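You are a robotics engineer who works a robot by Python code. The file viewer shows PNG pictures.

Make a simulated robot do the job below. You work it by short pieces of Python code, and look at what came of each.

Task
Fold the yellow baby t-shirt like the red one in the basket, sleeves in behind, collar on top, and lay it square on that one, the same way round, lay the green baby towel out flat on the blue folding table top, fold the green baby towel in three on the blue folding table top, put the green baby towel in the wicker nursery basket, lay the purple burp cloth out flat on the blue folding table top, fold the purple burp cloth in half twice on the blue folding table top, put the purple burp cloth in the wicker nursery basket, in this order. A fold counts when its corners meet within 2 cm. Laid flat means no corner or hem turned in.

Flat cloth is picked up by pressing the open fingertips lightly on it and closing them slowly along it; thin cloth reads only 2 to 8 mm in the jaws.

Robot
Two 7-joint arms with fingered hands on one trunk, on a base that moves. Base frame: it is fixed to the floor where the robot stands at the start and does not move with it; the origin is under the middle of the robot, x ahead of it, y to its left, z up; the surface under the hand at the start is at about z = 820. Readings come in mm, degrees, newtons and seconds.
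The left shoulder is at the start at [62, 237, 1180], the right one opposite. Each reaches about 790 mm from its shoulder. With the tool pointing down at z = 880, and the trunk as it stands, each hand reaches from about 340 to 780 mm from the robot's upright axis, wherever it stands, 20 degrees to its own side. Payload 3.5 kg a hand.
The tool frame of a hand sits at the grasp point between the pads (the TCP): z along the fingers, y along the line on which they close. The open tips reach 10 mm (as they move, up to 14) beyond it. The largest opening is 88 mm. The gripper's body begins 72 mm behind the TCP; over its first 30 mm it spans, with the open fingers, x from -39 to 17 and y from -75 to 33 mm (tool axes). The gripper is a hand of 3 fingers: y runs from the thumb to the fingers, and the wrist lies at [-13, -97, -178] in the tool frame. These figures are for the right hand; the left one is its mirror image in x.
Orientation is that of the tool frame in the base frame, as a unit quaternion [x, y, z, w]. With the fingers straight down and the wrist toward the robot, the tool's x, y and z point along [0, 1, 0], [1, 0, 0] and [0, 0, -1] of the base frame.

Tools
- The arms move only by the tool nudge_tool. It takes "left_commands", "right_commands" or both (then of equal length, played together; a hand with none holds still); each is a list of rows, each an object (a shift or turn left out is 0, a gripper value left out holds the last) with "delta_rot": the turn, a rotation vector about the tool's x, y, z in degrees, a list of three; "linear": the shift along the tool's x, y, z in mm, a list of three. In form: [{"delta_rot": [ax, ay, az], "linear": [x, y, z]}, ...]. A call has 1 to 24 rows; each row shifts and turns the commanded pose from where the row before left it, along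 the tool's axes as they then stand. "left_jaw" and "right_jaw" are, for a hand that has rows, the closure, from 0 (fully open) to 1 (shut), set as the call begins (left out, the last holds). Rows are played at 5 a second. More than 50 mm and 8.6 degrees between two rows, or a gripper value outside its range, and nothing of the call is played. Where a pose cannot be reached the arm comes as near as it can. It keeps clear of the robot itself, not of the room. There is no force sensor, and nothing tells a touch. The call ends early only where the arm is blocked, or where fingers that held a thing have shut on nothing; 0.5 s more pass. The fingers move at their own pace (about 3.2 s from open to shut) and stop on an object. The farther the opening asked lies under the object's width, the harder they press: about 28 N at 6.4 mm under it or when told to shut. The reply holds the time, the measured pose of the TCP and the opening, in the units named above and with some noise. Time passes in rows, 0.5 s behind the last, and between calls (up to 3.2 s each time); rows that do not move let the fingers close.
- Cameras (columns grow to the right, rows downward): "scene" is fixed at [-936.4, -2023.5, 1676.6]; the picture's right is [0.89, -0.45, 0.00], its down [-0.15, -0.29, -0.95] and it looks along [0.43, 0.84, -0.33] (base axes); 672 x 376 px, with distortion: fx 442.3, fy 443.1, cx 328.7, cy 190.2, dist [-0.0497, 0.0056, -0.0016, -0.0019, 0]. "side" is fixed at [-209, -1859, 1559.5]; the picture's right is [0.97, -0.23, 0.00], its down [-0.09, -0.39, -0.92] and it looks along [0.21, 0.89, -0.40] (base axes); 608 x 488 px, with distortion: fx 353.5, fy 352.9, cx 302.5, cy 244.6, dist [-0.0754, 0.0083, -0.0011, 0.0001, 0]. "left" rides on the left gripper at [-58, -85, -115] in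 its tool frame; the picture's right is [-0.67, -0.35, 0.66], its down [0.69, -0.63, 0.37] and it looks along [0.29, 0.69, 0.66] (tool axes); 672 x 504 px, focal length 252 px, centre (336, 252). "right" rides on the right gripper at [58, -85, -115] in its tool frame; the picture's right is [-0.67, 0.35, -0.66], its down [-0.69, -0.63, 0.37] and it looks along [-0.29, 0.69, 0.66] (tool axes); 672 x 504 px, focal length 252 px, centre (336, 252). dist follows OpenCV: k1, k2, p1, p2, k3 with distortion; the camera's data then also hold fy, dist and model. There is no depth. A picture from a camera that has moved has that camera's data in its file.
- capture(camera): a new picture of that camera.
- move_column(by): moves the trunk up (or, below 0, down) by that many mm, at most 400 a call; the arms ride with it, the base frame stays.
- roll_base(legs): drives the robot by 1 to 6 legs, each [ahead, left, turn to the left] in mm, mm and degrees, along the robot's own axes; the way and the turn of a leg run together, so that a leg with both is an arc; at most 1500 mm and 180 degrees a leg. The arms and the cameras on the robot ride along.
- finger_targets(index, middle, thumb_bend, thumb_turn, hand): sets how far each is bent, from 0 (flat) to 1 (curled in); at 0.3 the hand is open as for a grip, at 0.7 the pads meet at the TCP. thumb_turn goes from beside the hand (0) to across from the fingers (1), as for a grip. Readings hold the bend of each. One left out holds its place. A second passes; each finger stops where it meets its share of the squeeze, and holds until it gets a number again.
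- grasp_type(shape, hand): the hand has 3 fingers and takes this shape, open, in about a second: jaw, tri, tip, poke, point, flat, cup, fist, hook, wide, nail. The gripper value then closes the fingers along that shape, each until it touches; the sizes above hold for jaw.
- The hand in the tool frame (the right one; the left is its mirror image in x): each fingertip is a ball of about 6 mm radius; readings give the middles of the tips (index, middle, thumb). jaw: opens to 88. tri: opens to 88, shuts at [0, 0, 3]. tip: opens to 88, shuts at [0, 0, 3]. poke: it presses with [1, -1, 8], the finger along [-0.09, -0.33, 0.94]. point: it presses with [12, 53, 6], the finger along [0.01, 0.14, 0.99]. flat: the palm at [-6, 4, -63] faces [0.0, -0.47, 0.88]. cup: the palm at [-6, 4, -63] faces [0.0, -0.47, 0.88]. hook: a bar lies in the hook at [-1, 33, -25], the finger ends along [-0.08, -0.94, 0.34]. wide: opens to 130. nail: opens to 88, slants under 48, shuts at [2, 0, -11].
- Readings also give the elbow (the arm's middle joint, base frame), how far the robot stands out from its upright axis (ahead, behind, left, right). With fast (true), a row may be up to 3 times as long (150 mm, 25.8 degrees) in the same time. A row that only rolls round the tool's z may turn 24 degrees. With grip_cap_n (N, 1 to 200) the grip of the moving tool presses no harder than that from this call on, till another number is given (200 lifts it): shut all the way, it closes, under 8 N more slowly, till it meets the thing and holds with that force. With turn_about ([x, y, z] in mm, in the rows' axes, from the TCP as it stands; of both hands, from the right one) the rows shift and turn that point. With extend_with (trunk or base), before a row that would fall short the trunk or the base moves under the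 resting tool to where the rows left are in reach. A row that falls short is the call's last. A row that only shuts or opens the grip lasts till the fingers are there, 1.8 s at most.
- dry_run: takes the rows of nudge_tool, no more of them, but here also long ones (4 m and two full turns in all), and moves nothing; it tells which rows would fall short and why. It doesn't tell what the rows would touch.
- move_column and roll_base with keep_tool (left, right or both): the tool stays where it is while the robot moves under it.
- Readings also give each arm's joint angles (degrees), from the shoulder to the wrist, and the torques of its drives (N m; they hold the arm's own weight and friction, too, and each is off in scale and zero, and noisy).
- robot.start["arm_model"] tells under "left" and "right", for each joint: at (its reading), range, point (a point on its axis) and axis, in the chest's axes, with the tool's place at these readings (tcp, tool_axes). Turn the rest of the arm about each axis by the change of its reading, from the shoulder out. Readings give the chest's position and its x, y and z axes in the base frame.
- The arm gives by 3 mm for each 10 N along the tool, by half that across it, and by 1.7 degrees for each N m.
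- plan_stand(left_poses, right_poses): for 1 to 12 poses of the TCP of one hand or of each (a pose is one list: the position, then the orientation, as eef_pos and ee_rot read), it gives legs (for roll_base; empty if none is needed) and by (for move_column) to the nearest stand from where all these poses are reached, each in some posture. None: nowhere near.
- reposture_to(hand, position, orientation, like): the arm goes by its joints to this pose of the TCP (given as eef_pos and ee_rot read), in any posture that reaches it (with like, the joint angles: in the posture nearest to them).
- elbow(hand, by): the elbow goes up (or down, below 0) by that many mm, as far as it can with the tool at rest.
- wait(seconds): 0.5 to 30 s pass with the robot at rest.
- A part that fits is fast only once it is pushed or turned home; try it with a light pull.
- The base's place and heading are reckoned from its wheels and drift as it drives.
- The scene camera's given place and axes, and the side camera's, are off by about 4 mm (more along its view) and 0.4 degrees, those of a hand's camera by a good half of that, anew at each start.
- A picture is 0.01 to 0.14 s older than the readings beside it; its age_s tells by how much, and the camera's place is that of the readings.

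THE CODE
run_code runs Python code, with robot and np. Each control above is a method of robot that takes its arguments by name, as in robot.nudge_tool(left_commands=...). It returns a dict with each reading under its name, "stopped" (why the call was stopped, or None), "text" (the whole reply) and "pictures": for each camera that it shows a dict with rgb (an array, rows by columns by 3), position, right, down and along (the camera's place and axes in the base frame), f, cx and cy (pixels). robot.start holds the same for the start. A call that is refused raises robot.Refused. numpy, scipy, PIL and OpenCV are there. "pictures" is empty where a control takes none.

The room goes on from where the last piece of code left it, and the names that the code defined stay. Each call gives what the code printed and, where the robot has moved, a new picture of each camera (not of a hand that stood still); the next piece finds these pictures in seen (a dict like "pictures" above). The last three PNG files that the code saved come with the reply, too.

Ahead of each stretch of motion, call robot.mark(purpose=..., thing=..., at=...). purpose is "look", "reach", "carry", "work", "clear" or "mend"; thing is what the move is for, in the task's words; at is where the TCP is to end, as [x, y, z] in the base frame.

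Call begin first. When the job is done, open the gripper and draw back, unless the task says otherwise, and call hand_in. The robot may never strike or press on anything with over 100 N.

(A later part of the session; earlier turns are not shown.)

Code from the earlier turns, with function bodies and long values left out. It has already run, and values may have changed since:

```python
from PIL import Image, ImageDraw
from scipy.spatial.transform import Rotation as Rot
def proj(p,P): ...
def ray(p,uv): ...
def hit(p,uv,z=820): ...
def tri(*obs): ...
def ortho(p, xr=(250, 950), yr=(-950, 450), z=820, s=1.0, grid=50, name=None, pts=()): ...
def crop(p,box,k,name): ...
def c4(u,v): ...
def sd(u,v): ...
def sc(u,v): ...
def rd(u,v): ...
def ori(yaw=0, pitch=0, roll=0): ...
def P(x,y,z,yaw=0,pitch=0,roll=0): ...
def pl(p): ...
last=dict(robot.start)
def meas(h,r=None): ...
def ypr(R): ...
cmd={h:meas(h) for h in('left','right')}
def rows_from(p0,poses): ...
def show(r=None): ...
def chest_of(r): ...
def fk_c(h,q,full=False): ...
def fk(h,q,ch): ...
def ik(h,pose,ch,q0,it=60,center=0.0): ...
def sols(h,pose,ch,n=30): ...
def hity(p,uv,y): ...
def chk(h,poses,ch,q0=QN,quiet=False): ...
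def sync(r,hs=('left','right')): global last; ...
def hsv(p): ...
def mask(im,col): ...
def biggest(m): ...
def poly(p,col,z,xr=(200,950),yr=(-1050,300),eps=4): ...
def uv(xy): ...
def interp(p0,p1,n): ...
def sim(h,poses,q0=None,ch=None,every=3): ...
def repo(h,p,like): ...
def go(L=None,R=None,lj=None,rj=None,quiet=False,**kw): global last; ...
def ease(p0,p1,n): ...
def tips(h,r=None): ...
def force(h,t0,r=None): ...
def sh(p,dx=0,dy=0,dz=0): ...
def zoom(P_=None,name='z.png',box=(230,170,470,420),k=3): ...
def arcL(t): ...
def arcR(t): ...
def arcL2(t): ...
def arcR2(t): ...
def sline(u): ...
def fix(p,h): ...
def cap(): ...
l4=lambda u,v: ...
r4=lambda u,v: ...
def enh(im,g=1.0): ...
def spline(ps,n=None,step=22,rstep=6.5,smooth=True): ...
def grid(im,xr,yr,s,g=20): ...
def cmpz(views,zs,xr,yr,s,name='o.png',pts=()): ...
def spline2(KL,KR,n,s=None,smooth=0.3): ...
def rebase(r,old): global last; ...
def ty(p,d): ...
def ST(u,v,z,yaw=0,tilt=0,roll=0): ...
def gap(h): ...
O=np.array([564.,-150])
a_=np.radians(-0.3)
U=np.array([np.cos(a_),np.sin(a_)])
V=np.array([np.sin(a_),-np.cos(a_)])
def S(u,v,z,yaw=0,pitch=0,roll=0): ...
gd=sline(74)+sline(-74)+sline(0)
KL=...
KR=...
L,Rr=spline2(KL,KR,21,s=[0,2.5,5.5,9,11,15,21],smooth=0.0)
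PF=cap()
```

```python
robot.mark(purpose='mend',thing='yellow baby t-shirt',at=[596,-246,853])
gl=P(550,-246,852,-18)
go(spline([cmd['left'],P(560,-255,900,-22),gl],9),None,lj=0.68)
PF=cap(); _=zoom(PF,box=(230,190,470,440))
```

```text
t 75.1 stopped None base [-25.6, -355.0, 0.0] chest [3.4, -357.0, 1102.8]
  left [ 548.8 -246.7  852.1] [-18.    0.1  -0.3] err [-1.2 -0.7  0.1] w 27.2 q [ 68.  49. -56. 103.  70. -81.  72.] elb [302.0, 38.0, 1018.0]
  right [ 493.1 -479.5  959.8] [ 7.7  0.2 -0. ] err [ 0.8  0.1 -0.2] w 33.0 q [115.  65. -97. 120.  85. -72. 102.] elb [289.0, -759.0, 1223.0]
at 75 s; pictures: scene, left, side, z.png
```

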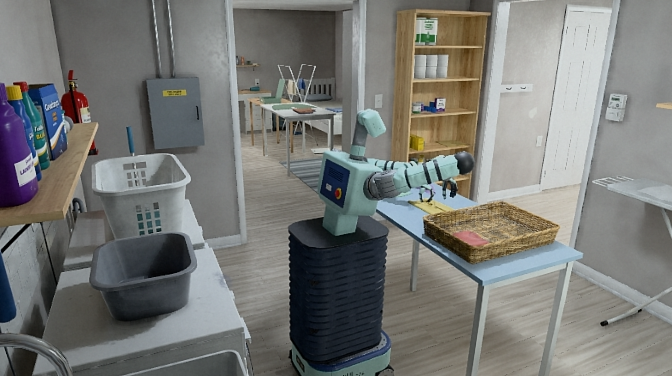

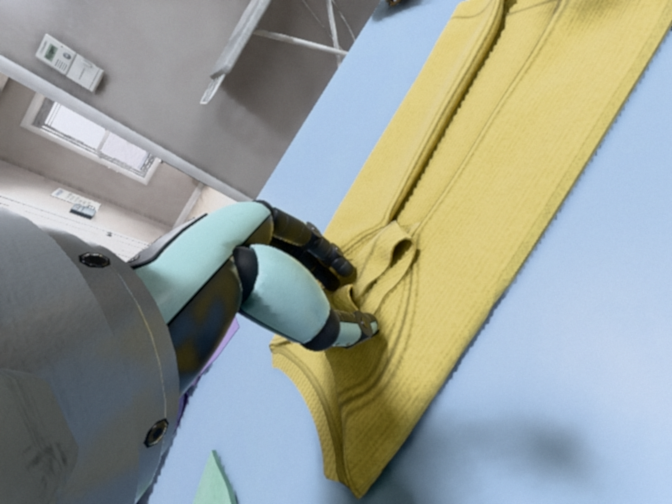

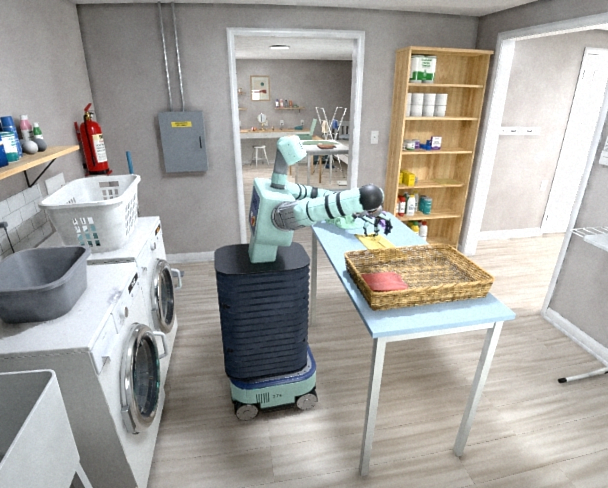

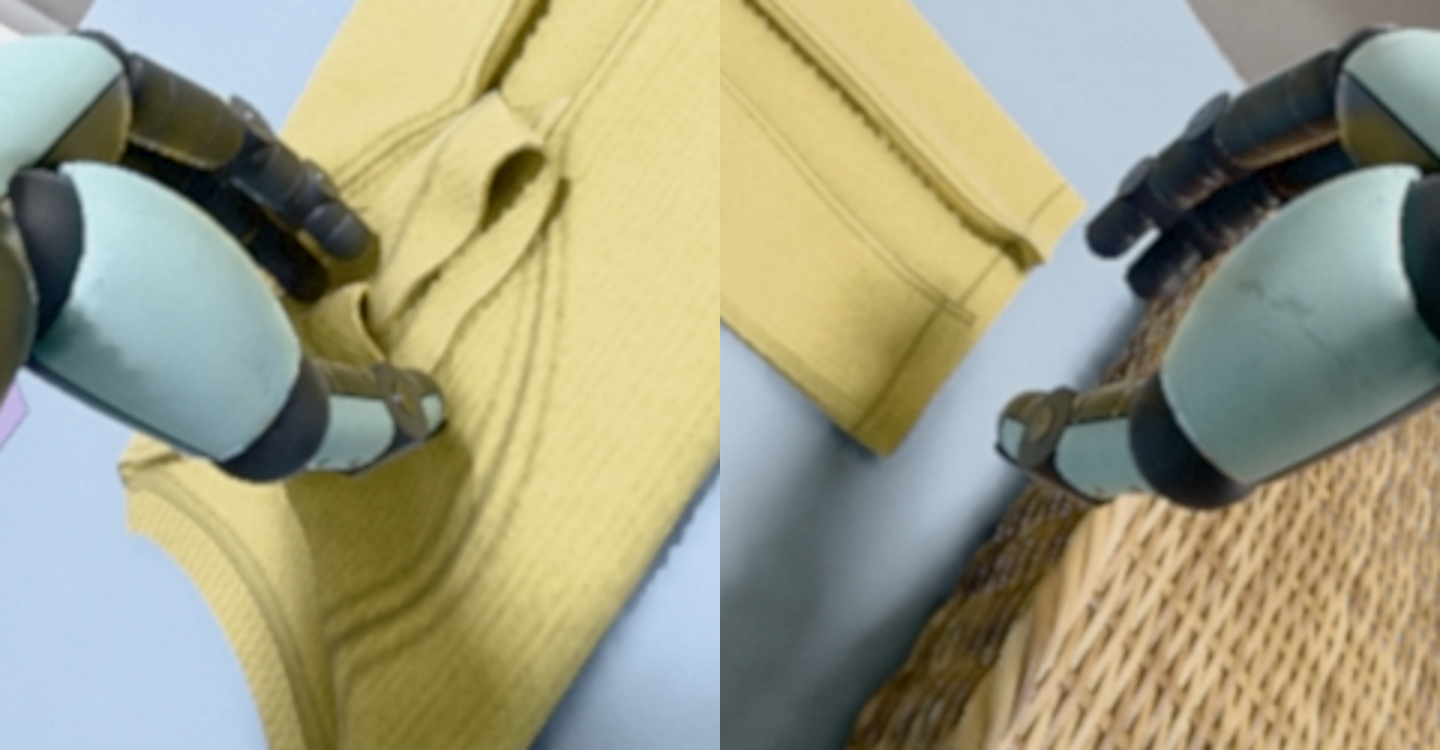

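```python
cs=[0.15,0.35,0.55,0.75,0.92,1]
go([sh(ty(gl,7*c),0,0,-3*min(1,3*c)) for c in cs],None,lj=1); print(gap('left'))
go(spline([cmd['left'],P(570,-248,866,-18,-8),P(588,-248,863,-18,-20),P(602,-248,853,-18,-28)],8),None); print(gap('left'))
PF=cap(); _=zoom(PF,box=(230,190,470,440))
```

```text
t 76.8 stopped None base [-25.6, -355.0, 0.0] chest [3.4, -357.1, 1102.8]
  left [ 556.6 -248.9  849. ] [-18.1   0.1  -0.3] err [-0.1 -0.7  0. ] w 0.0 q [ 69.  48. -56. 100.  69. -80.  71.] elb [304.0, 33.0, 1016.0]
  right [ 493.1 -479.6  959.8] [ 7.7  0.2 -0. ] err [ 0.8  0.  -0.2] w 33.0 q [115.  65. -97. 120.  85. -72. 102.] elb [289.0, -759.0, 1223.0]
10.5
t 78.9 stopped None base [-25.6, -355.0, 0.0] chest [3.9, -357.8, 1102.8]
  left [ 601.8 -249.4  853.2] [-18.2 -28.3  -0.1] err [-0.2 -1.4  0.2] w 0.0 q [  86.   30.  -59.   52.  102. -100.   51.] elb [357.0, -82.0, 1058.0]
  right [ 492.9 -480.   959.8] [ 7.7  0.2 -0. ] err [ 0.6 -0.4 -0.2] w 33.0 q [115.  65. -97. 120.  85. -72. 102.] elb [288.0, -759.0, 1223.0]
4.2
at 79 s; pictures: scene, left, side, z.png
```

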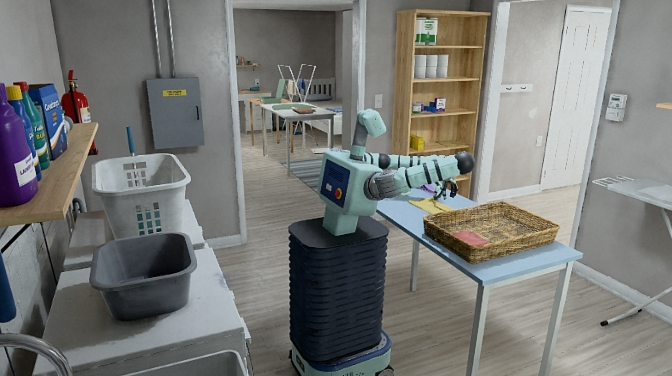

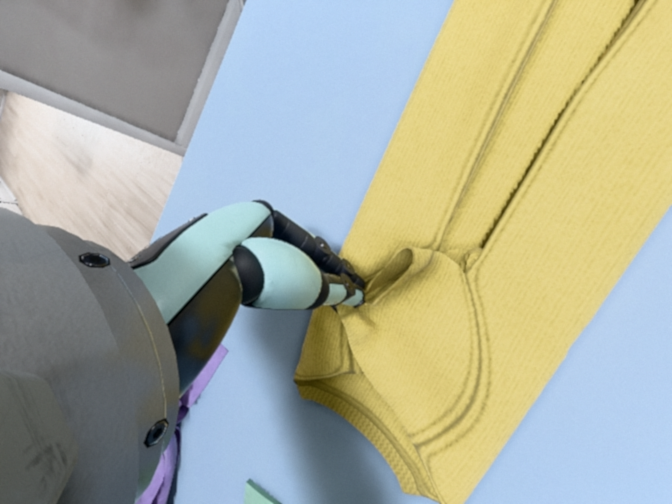

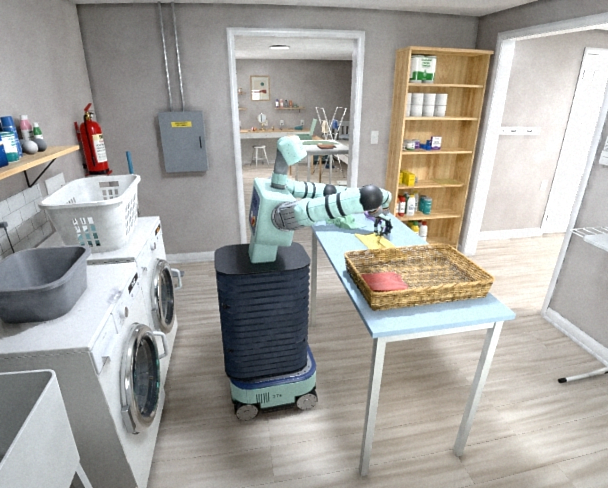

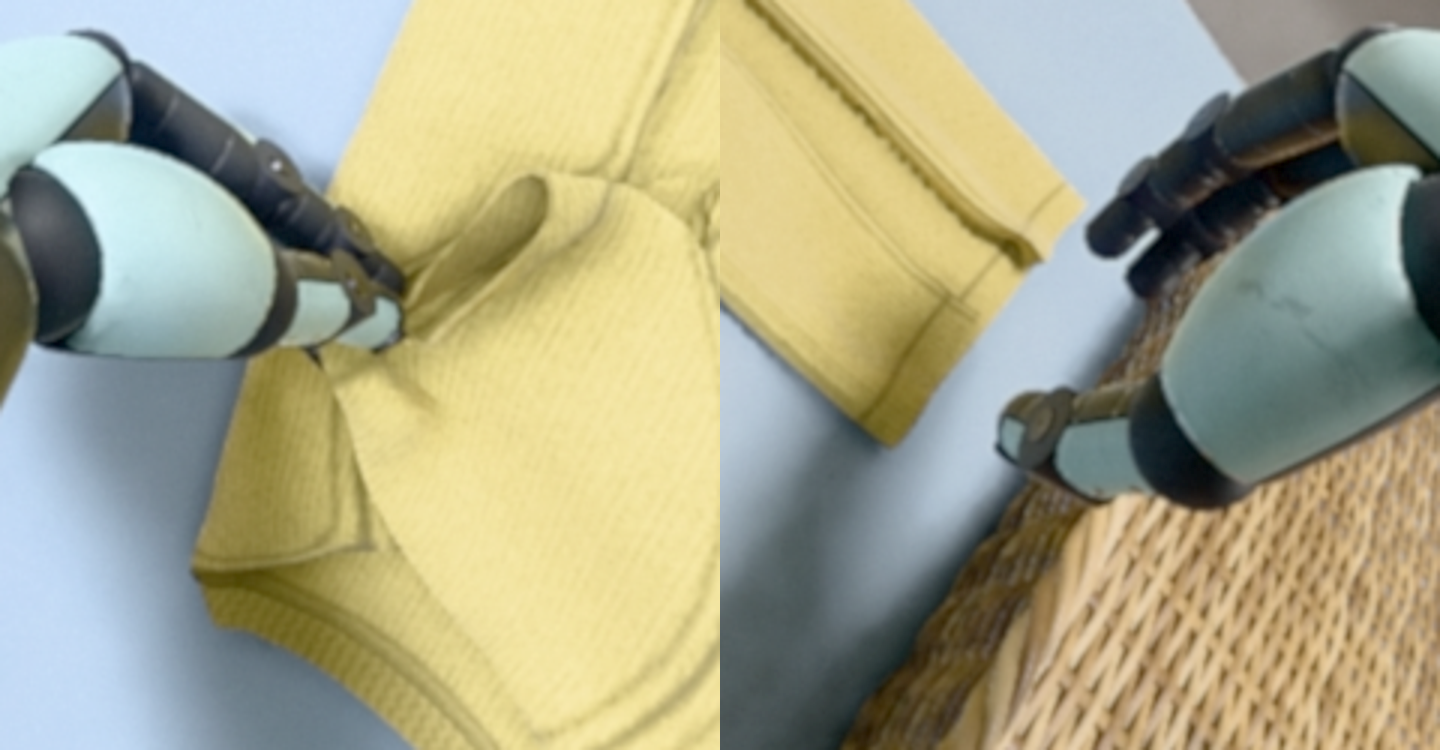

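```python
robot.mark(purpose='reach',thing='yellow baby t-shirt',at=[625,-478,831])
K=[cmd['left'],P(606,-248,856,-18,-22),P(614,-250,866,-20,-12),P(610,-275,915,-35,-4),P(575,-350,965,-55,0)]
L,_=spline2(K,K,13,s=[0,2,4,8,13],smooth=0.1)
go(L,None,lj=0.6)
r=robot.roll_base(legs=[[55,-15,0]]); rebase(r,last); show()
PF=cap()
cmpz([PF['left'],PF['right']],(834,),(440,680),(-540,-100),2.6,pts=gd)
```

```text
t 82.0 stopped None base [-25.6, -355.0, 0.0] chest [3.6, -357.7, 1102.8]
  left [ 574.6 -351.1  965.7] [-55.    0.   -0.3] err [-0.4 -1.1  0.7] w 35.8 q [ 85.  36. -49.  80.  99. -83.  26.] elb [352.0, -49.0, 1068.0]
  right [ 492.7 -479.7  960. ] [ 7.7  0.2 -0. ] err [ 0.4 -0.1  0. ] w 33.0 q [115.  65. -97. 120.  85. -72. 102.] elb [289.0, -759.0, 1223.0]
t 83.6 stopped None base [22.3, -374.9, -0.0] chest [59.3, -372.7, 1102.7]
  left [ 629.1 -364.6  965.5] [-54.8   0.   -0.4] err [-0.4 -1.1  0.7] w 35.8 q [ 85.  36. -49.  81.  99. -83.  26.] elb [406.0, -62.0, 1068.0]
  right [ 548.  -493.4  959.8] [ 7.7 -0.1 -0.1] err [ 0.4 -0.1  0. ] w 33.0 q [115.  65. -97. 120.  85. -72. 102.] elb [345.0, -773.0, 1223.0]
at 84 s; pictures: scene, right, left, side, o.png
```

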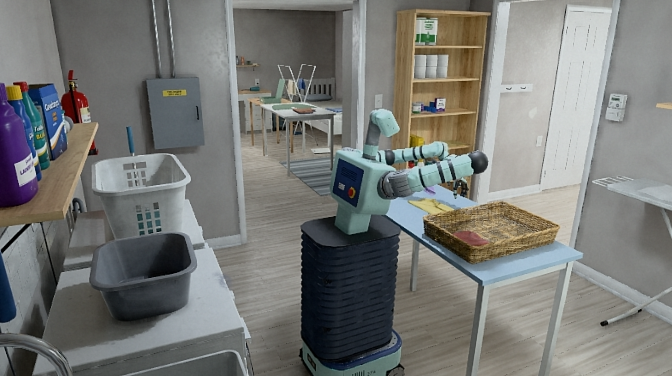

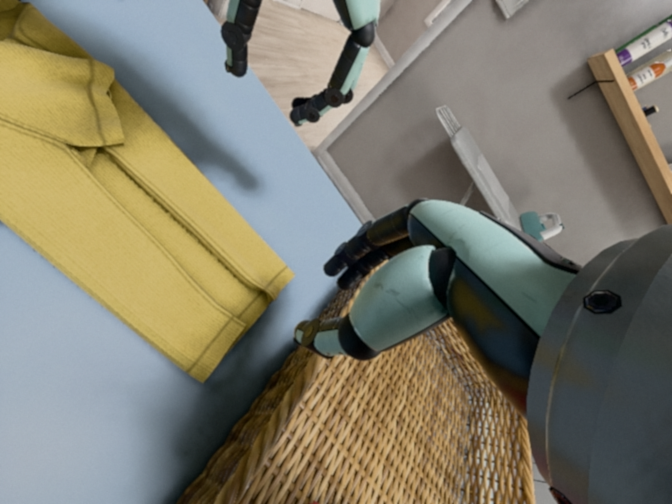

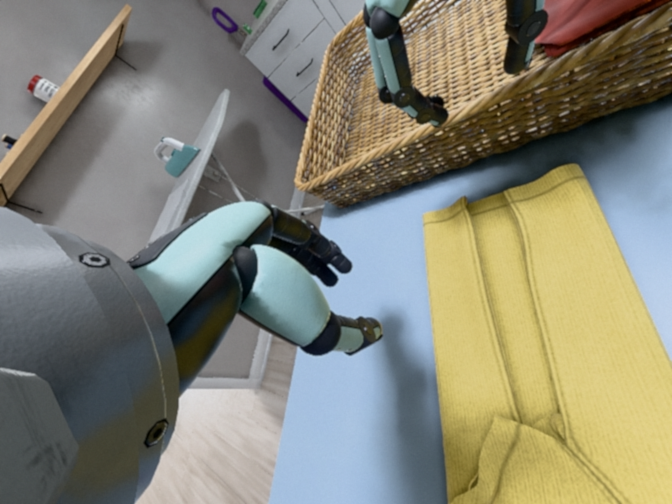

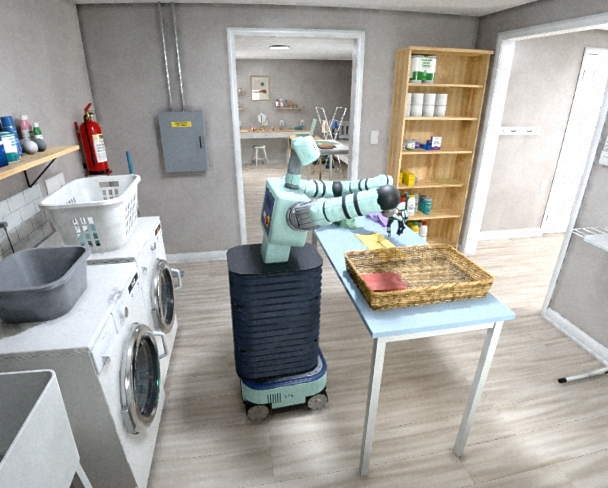

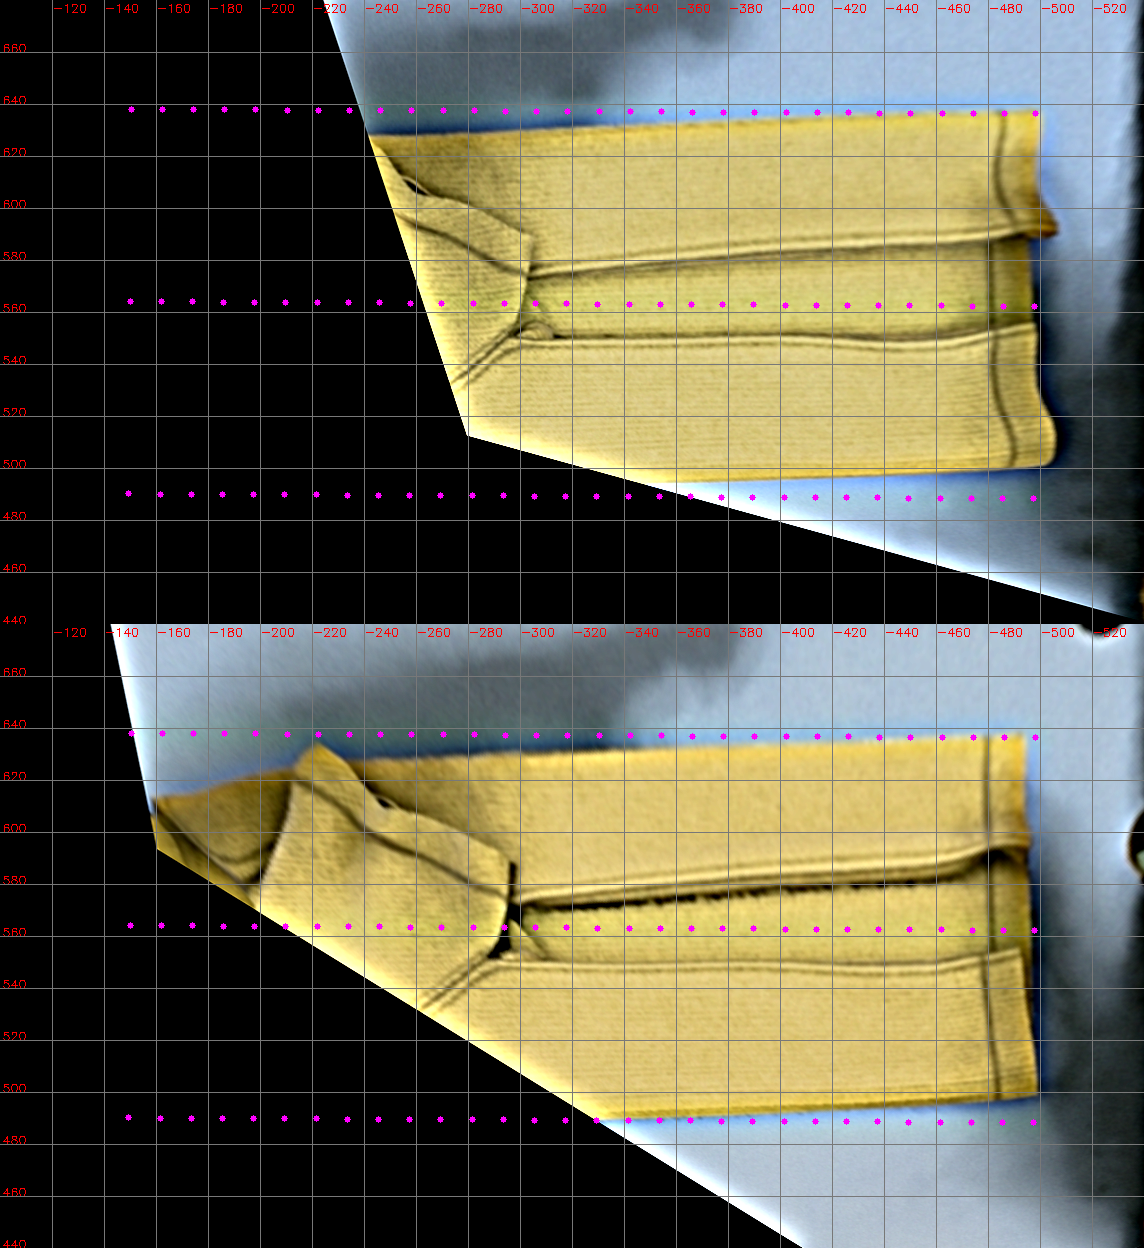

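```python
for h in cmd: cmd[h]=(cmd[h][0]+0.7*(meas(h)[0]-cmd[h][0]),cmd[h][1])
gl=P(623,-473,831,-82); gr=P(518,-481,831,30,0,-5)
L,Rr=spline2([cmd['left'],P(626,-455,905,-78),sh(gl,0,0,22)],[cmd['right'],P(512,-480,900,26,0,-5),sh(gr,0,0,22)],9)
def dry(L=None,R=None):
    a={}
    if L: a['left_commands']=rows_from(cmd['left'],L)
    if R: a['right_commands']=rows_from(cmd['right'],R)
    print(robot.dry_run(**a)['text'][:900])
KL=[gl,P(620,-400,895,-82,0),P(618,-325,960,-82,8),P(615,-260,912,-82,18),P(612,-203,860,-82,25)]
def TX(x,y,z,yaw,tilt,roll=0):
    """tilt about base x: >0 leans the hand to +y (fingers point to -y)"""
    p=P(x,y,z,yaw,0,roll); return (p[0],Rot.from_euler('x',-tilt,degrees=True)*p[1])
KR=[gr,TX(512,-410,895,35,0),TX(508,-335,960,42,8),TX(504,-270,912,48,16),TX(502,-213,860,50,22)]
dry(L+[gl]+KL[1:],Rr+[gr]+KR[1:])
sim('left',L+KL,every=1 if 0 else 2); sim('right',Rr+KR,every=2)
```

```text
every row is in reach
left fingertips at the last pose, as now bent (base frame): [[610.0, -227.0, 867.0], [624.0, -225.0, 867.0], [609.0, -183.0, 848.0]]
right fingertips at the last pose, as now bent (base frame): [[513.0, -194.0, 849.0], [523.0, -203.0, 852.0], [486.0, -231.0, 864.0]]
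   left [ 628.6 -398.6  952.9] [-61.6  -0.   -0.1] q [ 86.  29. -49.  73. 100. -82.  17.] e 0 a 0 elb [ 414.  -95. 1060.]
   left [ 627.4 -432.9  930.5] [-70.1  -0.   -0. ] q [ 86.  22. -48.  64. 102. -81.   5.] e 0 a 0 elb [ 415. -131. 1050.]
   left [ 625.8 -456.8  902. ] [-78.3  -0.    0. ] q [ 86.  16. -47.  54. 104. -81.  -8.] e 0 a 0 elb [ 412. -163. 1041.]
   left [ 623.9 -470.   868.3] [-81.  -0.   0.] q [ 85.  11. -48.  48. 103. -78. -16.] e 0 a 0 elb [ 406. -182. 1028.]
   left [ 623. -473.  831.] [-82.  -0.   0.] q [ 83.   9. -48.  43. 101. -75. -22.] e 0 a 0 elb [ 400. -193. 1014.]
   left [ 618. -325.  960.] [-82.   8.   0.] q [ 77.  37. -38.  75. 120. -89. -12.] e 0 a 0 elb [ 395.  -40. 1034.]
   left [ 612. -203.  860.] [-82.  25.  -0.] q [ 53.  42. -22.  71. 132. -87. -43.] e 0 a 0 elb [323.  24. 950.]
   right [ 530.6 -487.2  946.5] [13.  -0.  -1.5] q [113.  65. -98. 123.  81. -71. 100.] e 0 a 0 elb [ 349. -775. 1215.]
   right [ 516.5 -481.8  924.4] [19.7  0.1 -3.3] q [110.  65. -98. 126.  76. -68.  97.] e 0 a 0 elb [ 353. -776. 1203.]
   right [ 512.  -480.   897.2] [26.3 -0.  -5. ] q [106.  64. -99. 126.  69. -65.  92.] e 0 a 0 elb [ 358. -777. 1185.]
   right [ 515.  -480.4  866.6] [29. -0. -5.] q [101.  63. -99. 124.  63. -61.  90.] e 0 a 0 elb [ 363. -777. 1165.]
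   right [ 518. -481.  831.] [30. -0. -5.] q [  96.   60. -100.  121.   56.  -59.   90.] e 0 a 0 elb [ 368. -775. 1139.]
   right [ 508. -335.  960.] [41.7 -5.3 -6. ] q [120.  41. -95. 108.  95. -63.  74.] e 0 a 0 elb [ 395. -653. 1233.]
   right [ 502. -213.  860.] [ 47.9 -16.7 -14.6] q [116.   6. -98.  72. 103. -70.  61.] e 0 a 0 elb [ 396. -486. 1157.]
at 84 s; pictures: scene, side
```

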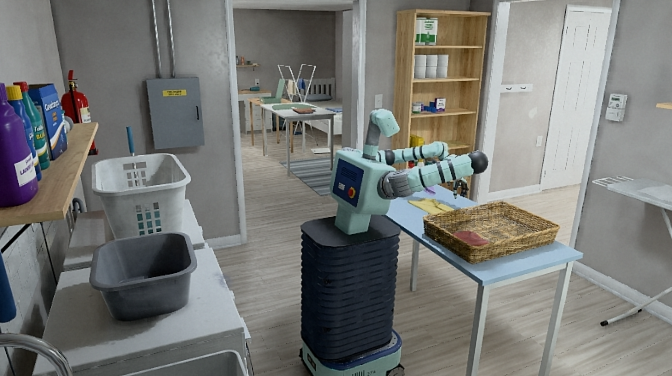

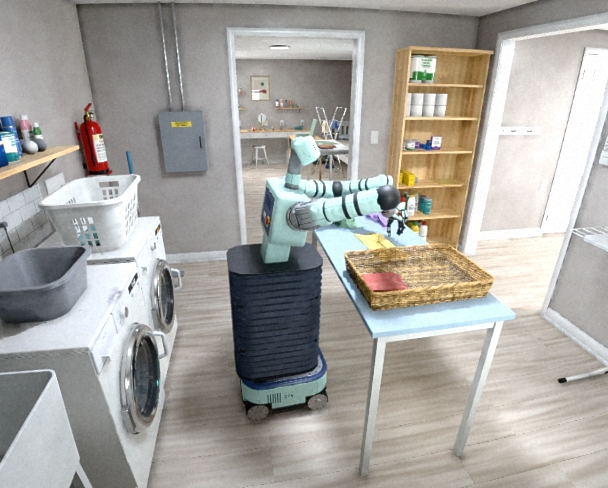

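```python
go(L,Rr,rj=0.6)
PF=cap(); zoom(PF)
a=grid(enh(ortho(PF['left'],(560,680),(-540,-420),832,5,0,pts=tips('left'))),(560,680),(-540,-420),5)
b=grid(enh(ortho(PF['right'],(460,580),(-540,-420),832,5,0,pts=tips('right'))),(460,580),(-540,-420),5)
Image.fromarray(np.hstack([a,b])).save('o.png')
```

```text
t 86.5 stopped None base [22.0, -374.8, -0.0] chest [58.3, -373.1, 1102.8]
  left [ 623.3 -472.6  853.4] [-81.9  -0.1   0. ] err [0.3 0.4 0.4] w 35.8 q [ 84.  11. -47.  48. 102. -78. -18.] elb [401.0, -186.0, 1023.0]
  right [ 518.4 -480.8  852.3] [29.8  0.  -5. ] err [ 0.4  0.2 -0.7] w 34.5 q [ 99.  62. -99. 123.  61. -61.  88.] elb [362.0, -778.0, 1153.0]
at 87 s; pictures: scene, right, left, side, z.png, o.png
```

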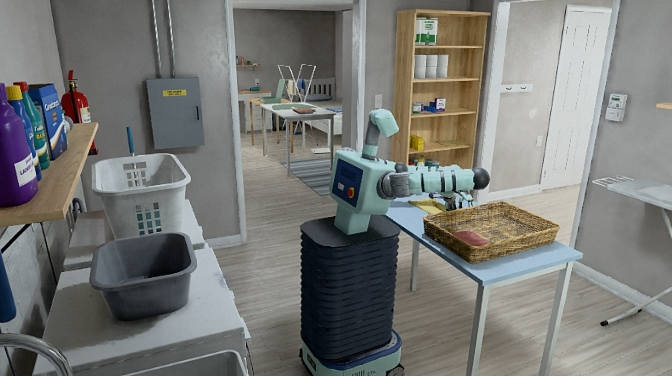

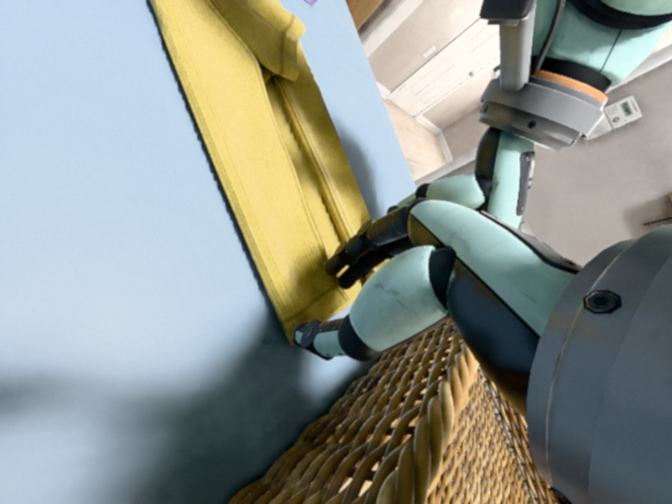

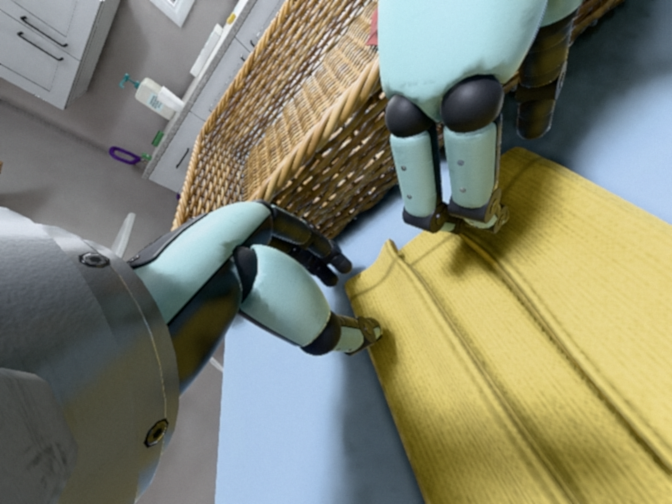

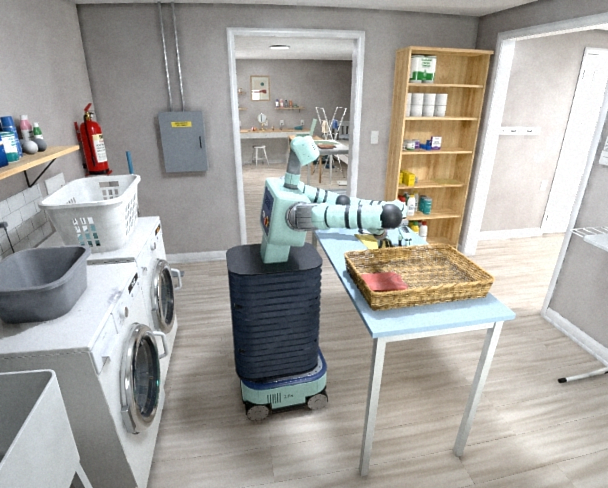

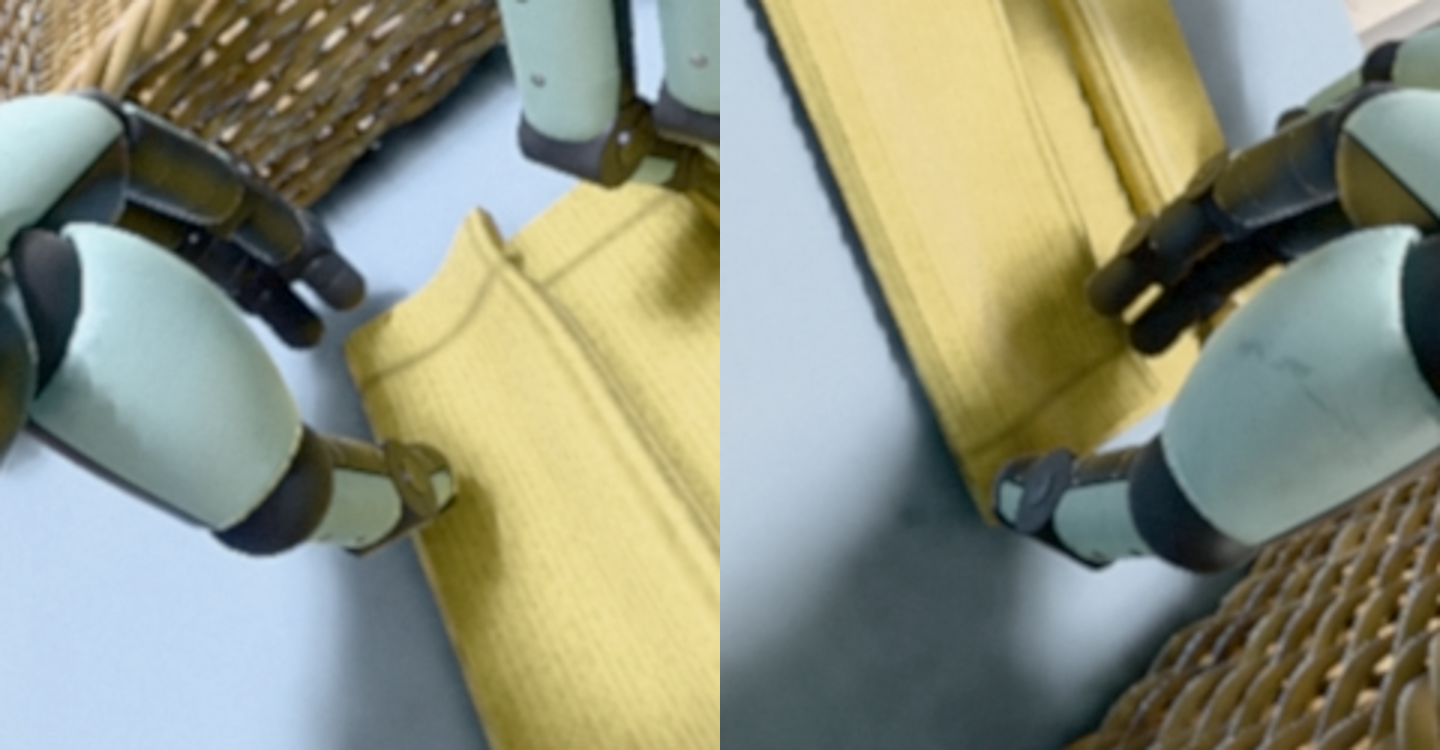

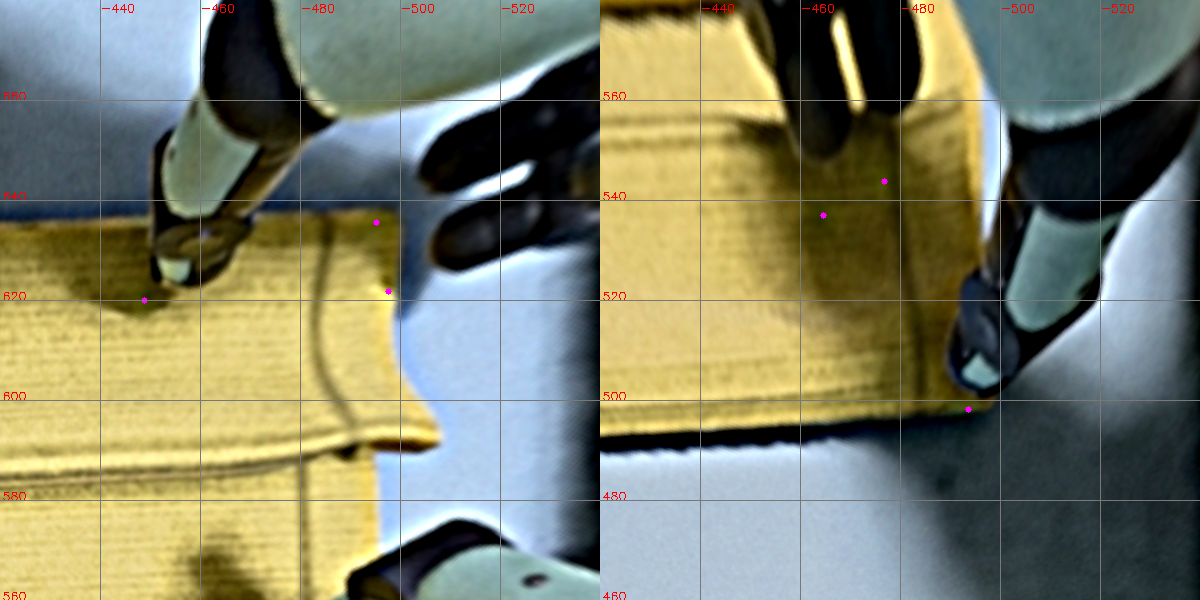

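```python
gl=P(619,-470.5,831.5,-82); gr=P(517,-478,831.5,30,0,-5)
go(ease(cmd['left'],gl,4),ease(cmd['right'],gr,4))
cs=[0.12,0.3,0.48,0.66,0.84,1,1,1]
go([ty(gl,-10*c) for c in cs],[ty(gr,6*c) for c in cs],lj=1,rj=1); print(gap('left'),gap('right'))
robot.mark(purpose='work',thing='yellow baby t-shirt',at=[610,-203,860])
L,Rr=spline2([cmd['left'],P(617,-448,850,-82),P(616,-412,885,-82)],[cmd['right'],TX(521,-460,850,31,0,-4),TX(519,-422,885,34,0,-2)],7)
go(L,Rr); print(gap('left'),gap('right'))
PF=cap(); _=zoom(PF)
```

```text
t 87.7 stopped None base [22.0, -374.8, -0.0] chest [57.2, -373.1, 1103.5]
  left [ 618.3 -470.8  833.2] [-81.9  -0.1   0. ] err [-0.7 -0.3  1.7] w 36.0 q [ 81.  10. -48.  48. 100. -76. -19.] elb [397.0, -183.0, 1011.0]
  right [ 517.  -477.5  833.1] [29.8  0.3 -5. ] err [0.  0.5 1.6] w 34.8 q [  96.   60. -100.  122.   57.  -60.   91.] elb [367.0, -773.0, 1141.0]
t 89.7 stopped None base [22.0, -374.8, -0.0] chest [56.5, -372.7, 1103.4]
  left [ 617.  -461.1  834.1] [-81.7  -0.    0. ] err [-0.6 -0.5  2.6] w 0.0 q [ 80.  12. -48.  51. 101. -76. -18.] elb [397.0, -173.0, 1007.0]
  right [ 522.7 -473.4  833.8] [30.   0.3 -5. ] err [0.5 1.6 2.3] w 0.0 q [ 97.  59. -99. 120.  58. -60.  90.] elb [370.0, -769.0, 1141.0]
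15.6 11.2
t 91.7 stopped None base [22.0, -374.8, -0.0] chest [58.2, -372.7, 1103.3]
  left [ 616.1 -412.   885.6] [-82.2   0.3  -0.3] err [0.1 0.  0.6] w 0.0 q [ 80.  22. -45.  64. 107. -84. -11.] elb [404.0, -120.0, 1020.0]
  right [ 519.1 -420.8  885.2] [33.8  0.  -1.9] err [0.1 1.2 0.2] w 0.0 q [104.  55. -96. 119.  70. -59.  86.] elb [381.0, -741.0, 1171.0]
13.5 11.7
at 92 s; pictures: scene, right, left, side, z.png
```

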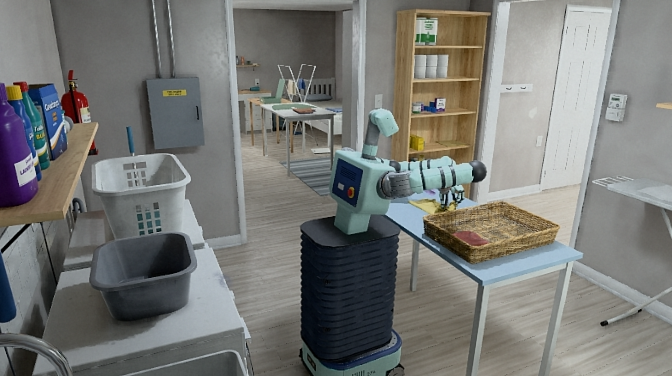

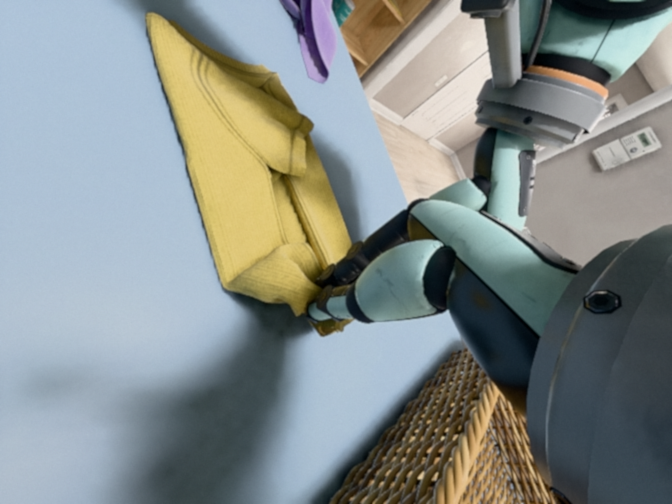

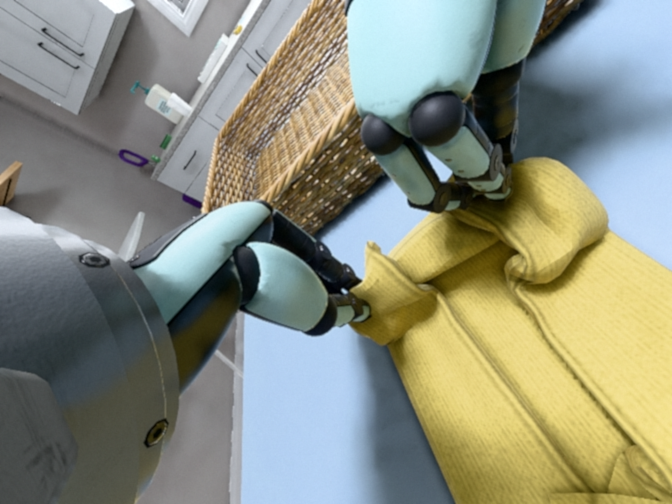

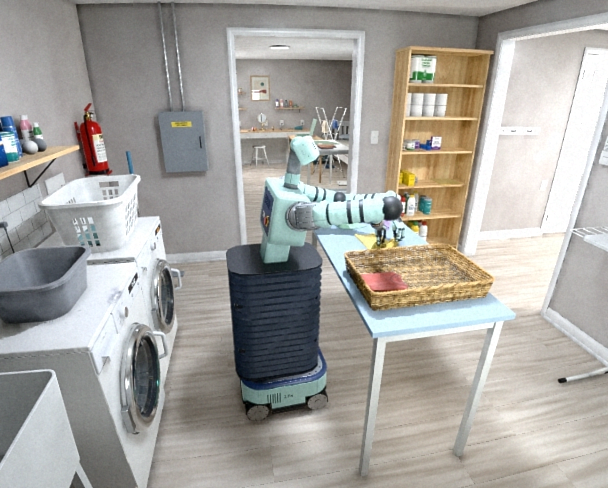

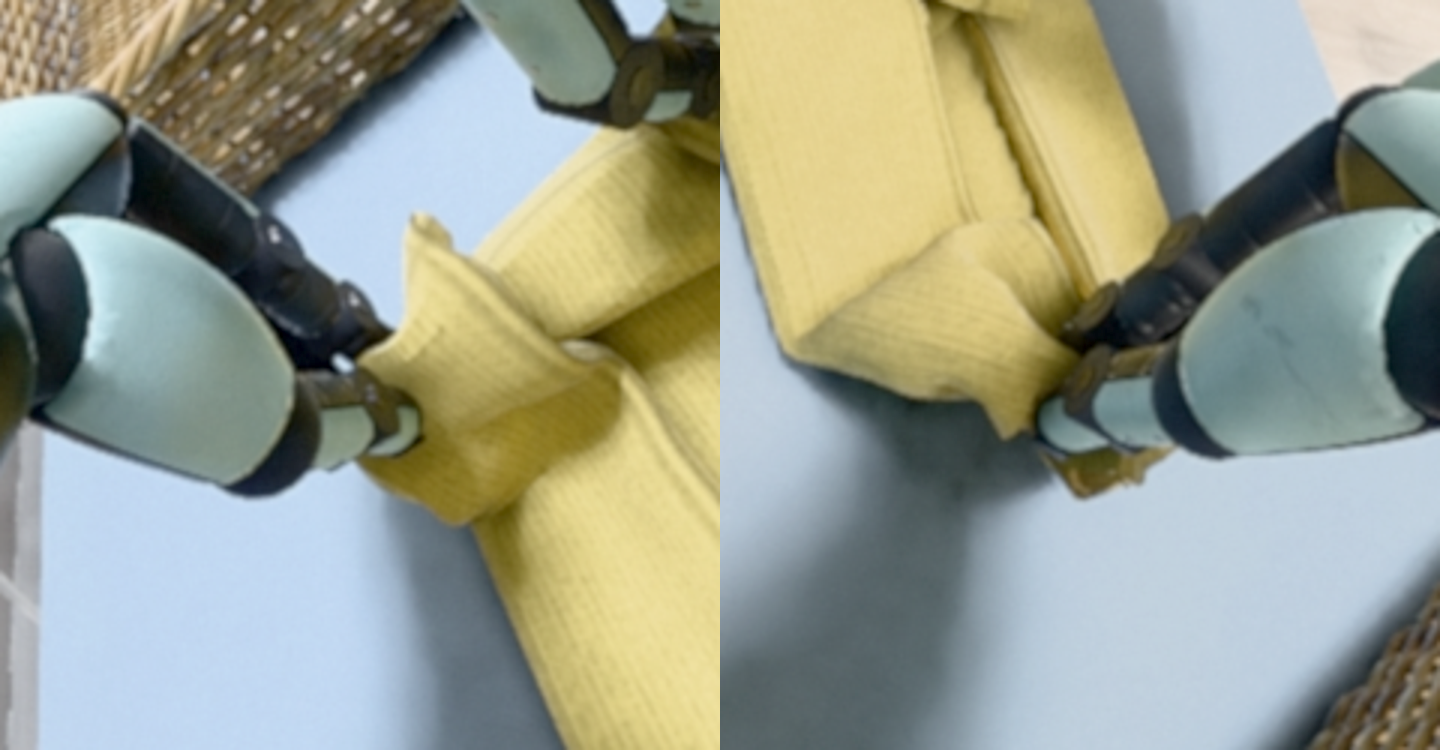

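```python
L,Rr=spline2([cmd['left'],P(615,-370,930,-82,3),P(614,-322,962,-82,8)],[cmd['right'],TX(514,-380,930,38,3),TX(510,-330,962,42,8)],7)
go(L,Rr); print(gap('left'),gap('right'))
PF=cap(); zoom(PF)
cmpz([PF['right']],(823,834),(440,680),(-440,-100),2.6,pts=gd)
```

```text
t 97.5 stopped None base [22.0, -374.8, -0.0] chest [58.1, -371.7, 1103.4]
  left [ 613.6 -321.7  961.4] [-81.8   8.2  -0.1] err [-0.4  0.3 -0.6] w 0.0 q [ 76.  38. -36.  77. 119. -90. -10.] elb [389.0, -35.0, 1033.0]
  right [ 509.4 -329.3  961.1] [41.6 -5.2 -5.8] err [-0.6  0.7 -0.9] w 0.0 q [119.  40. -94. 107.  95. -65.  74.] elb [393.0, -651.0, 1231.0]
12.1 11.7
at 98 s; pictures: scene, right, left, side, z.png, o.png
```

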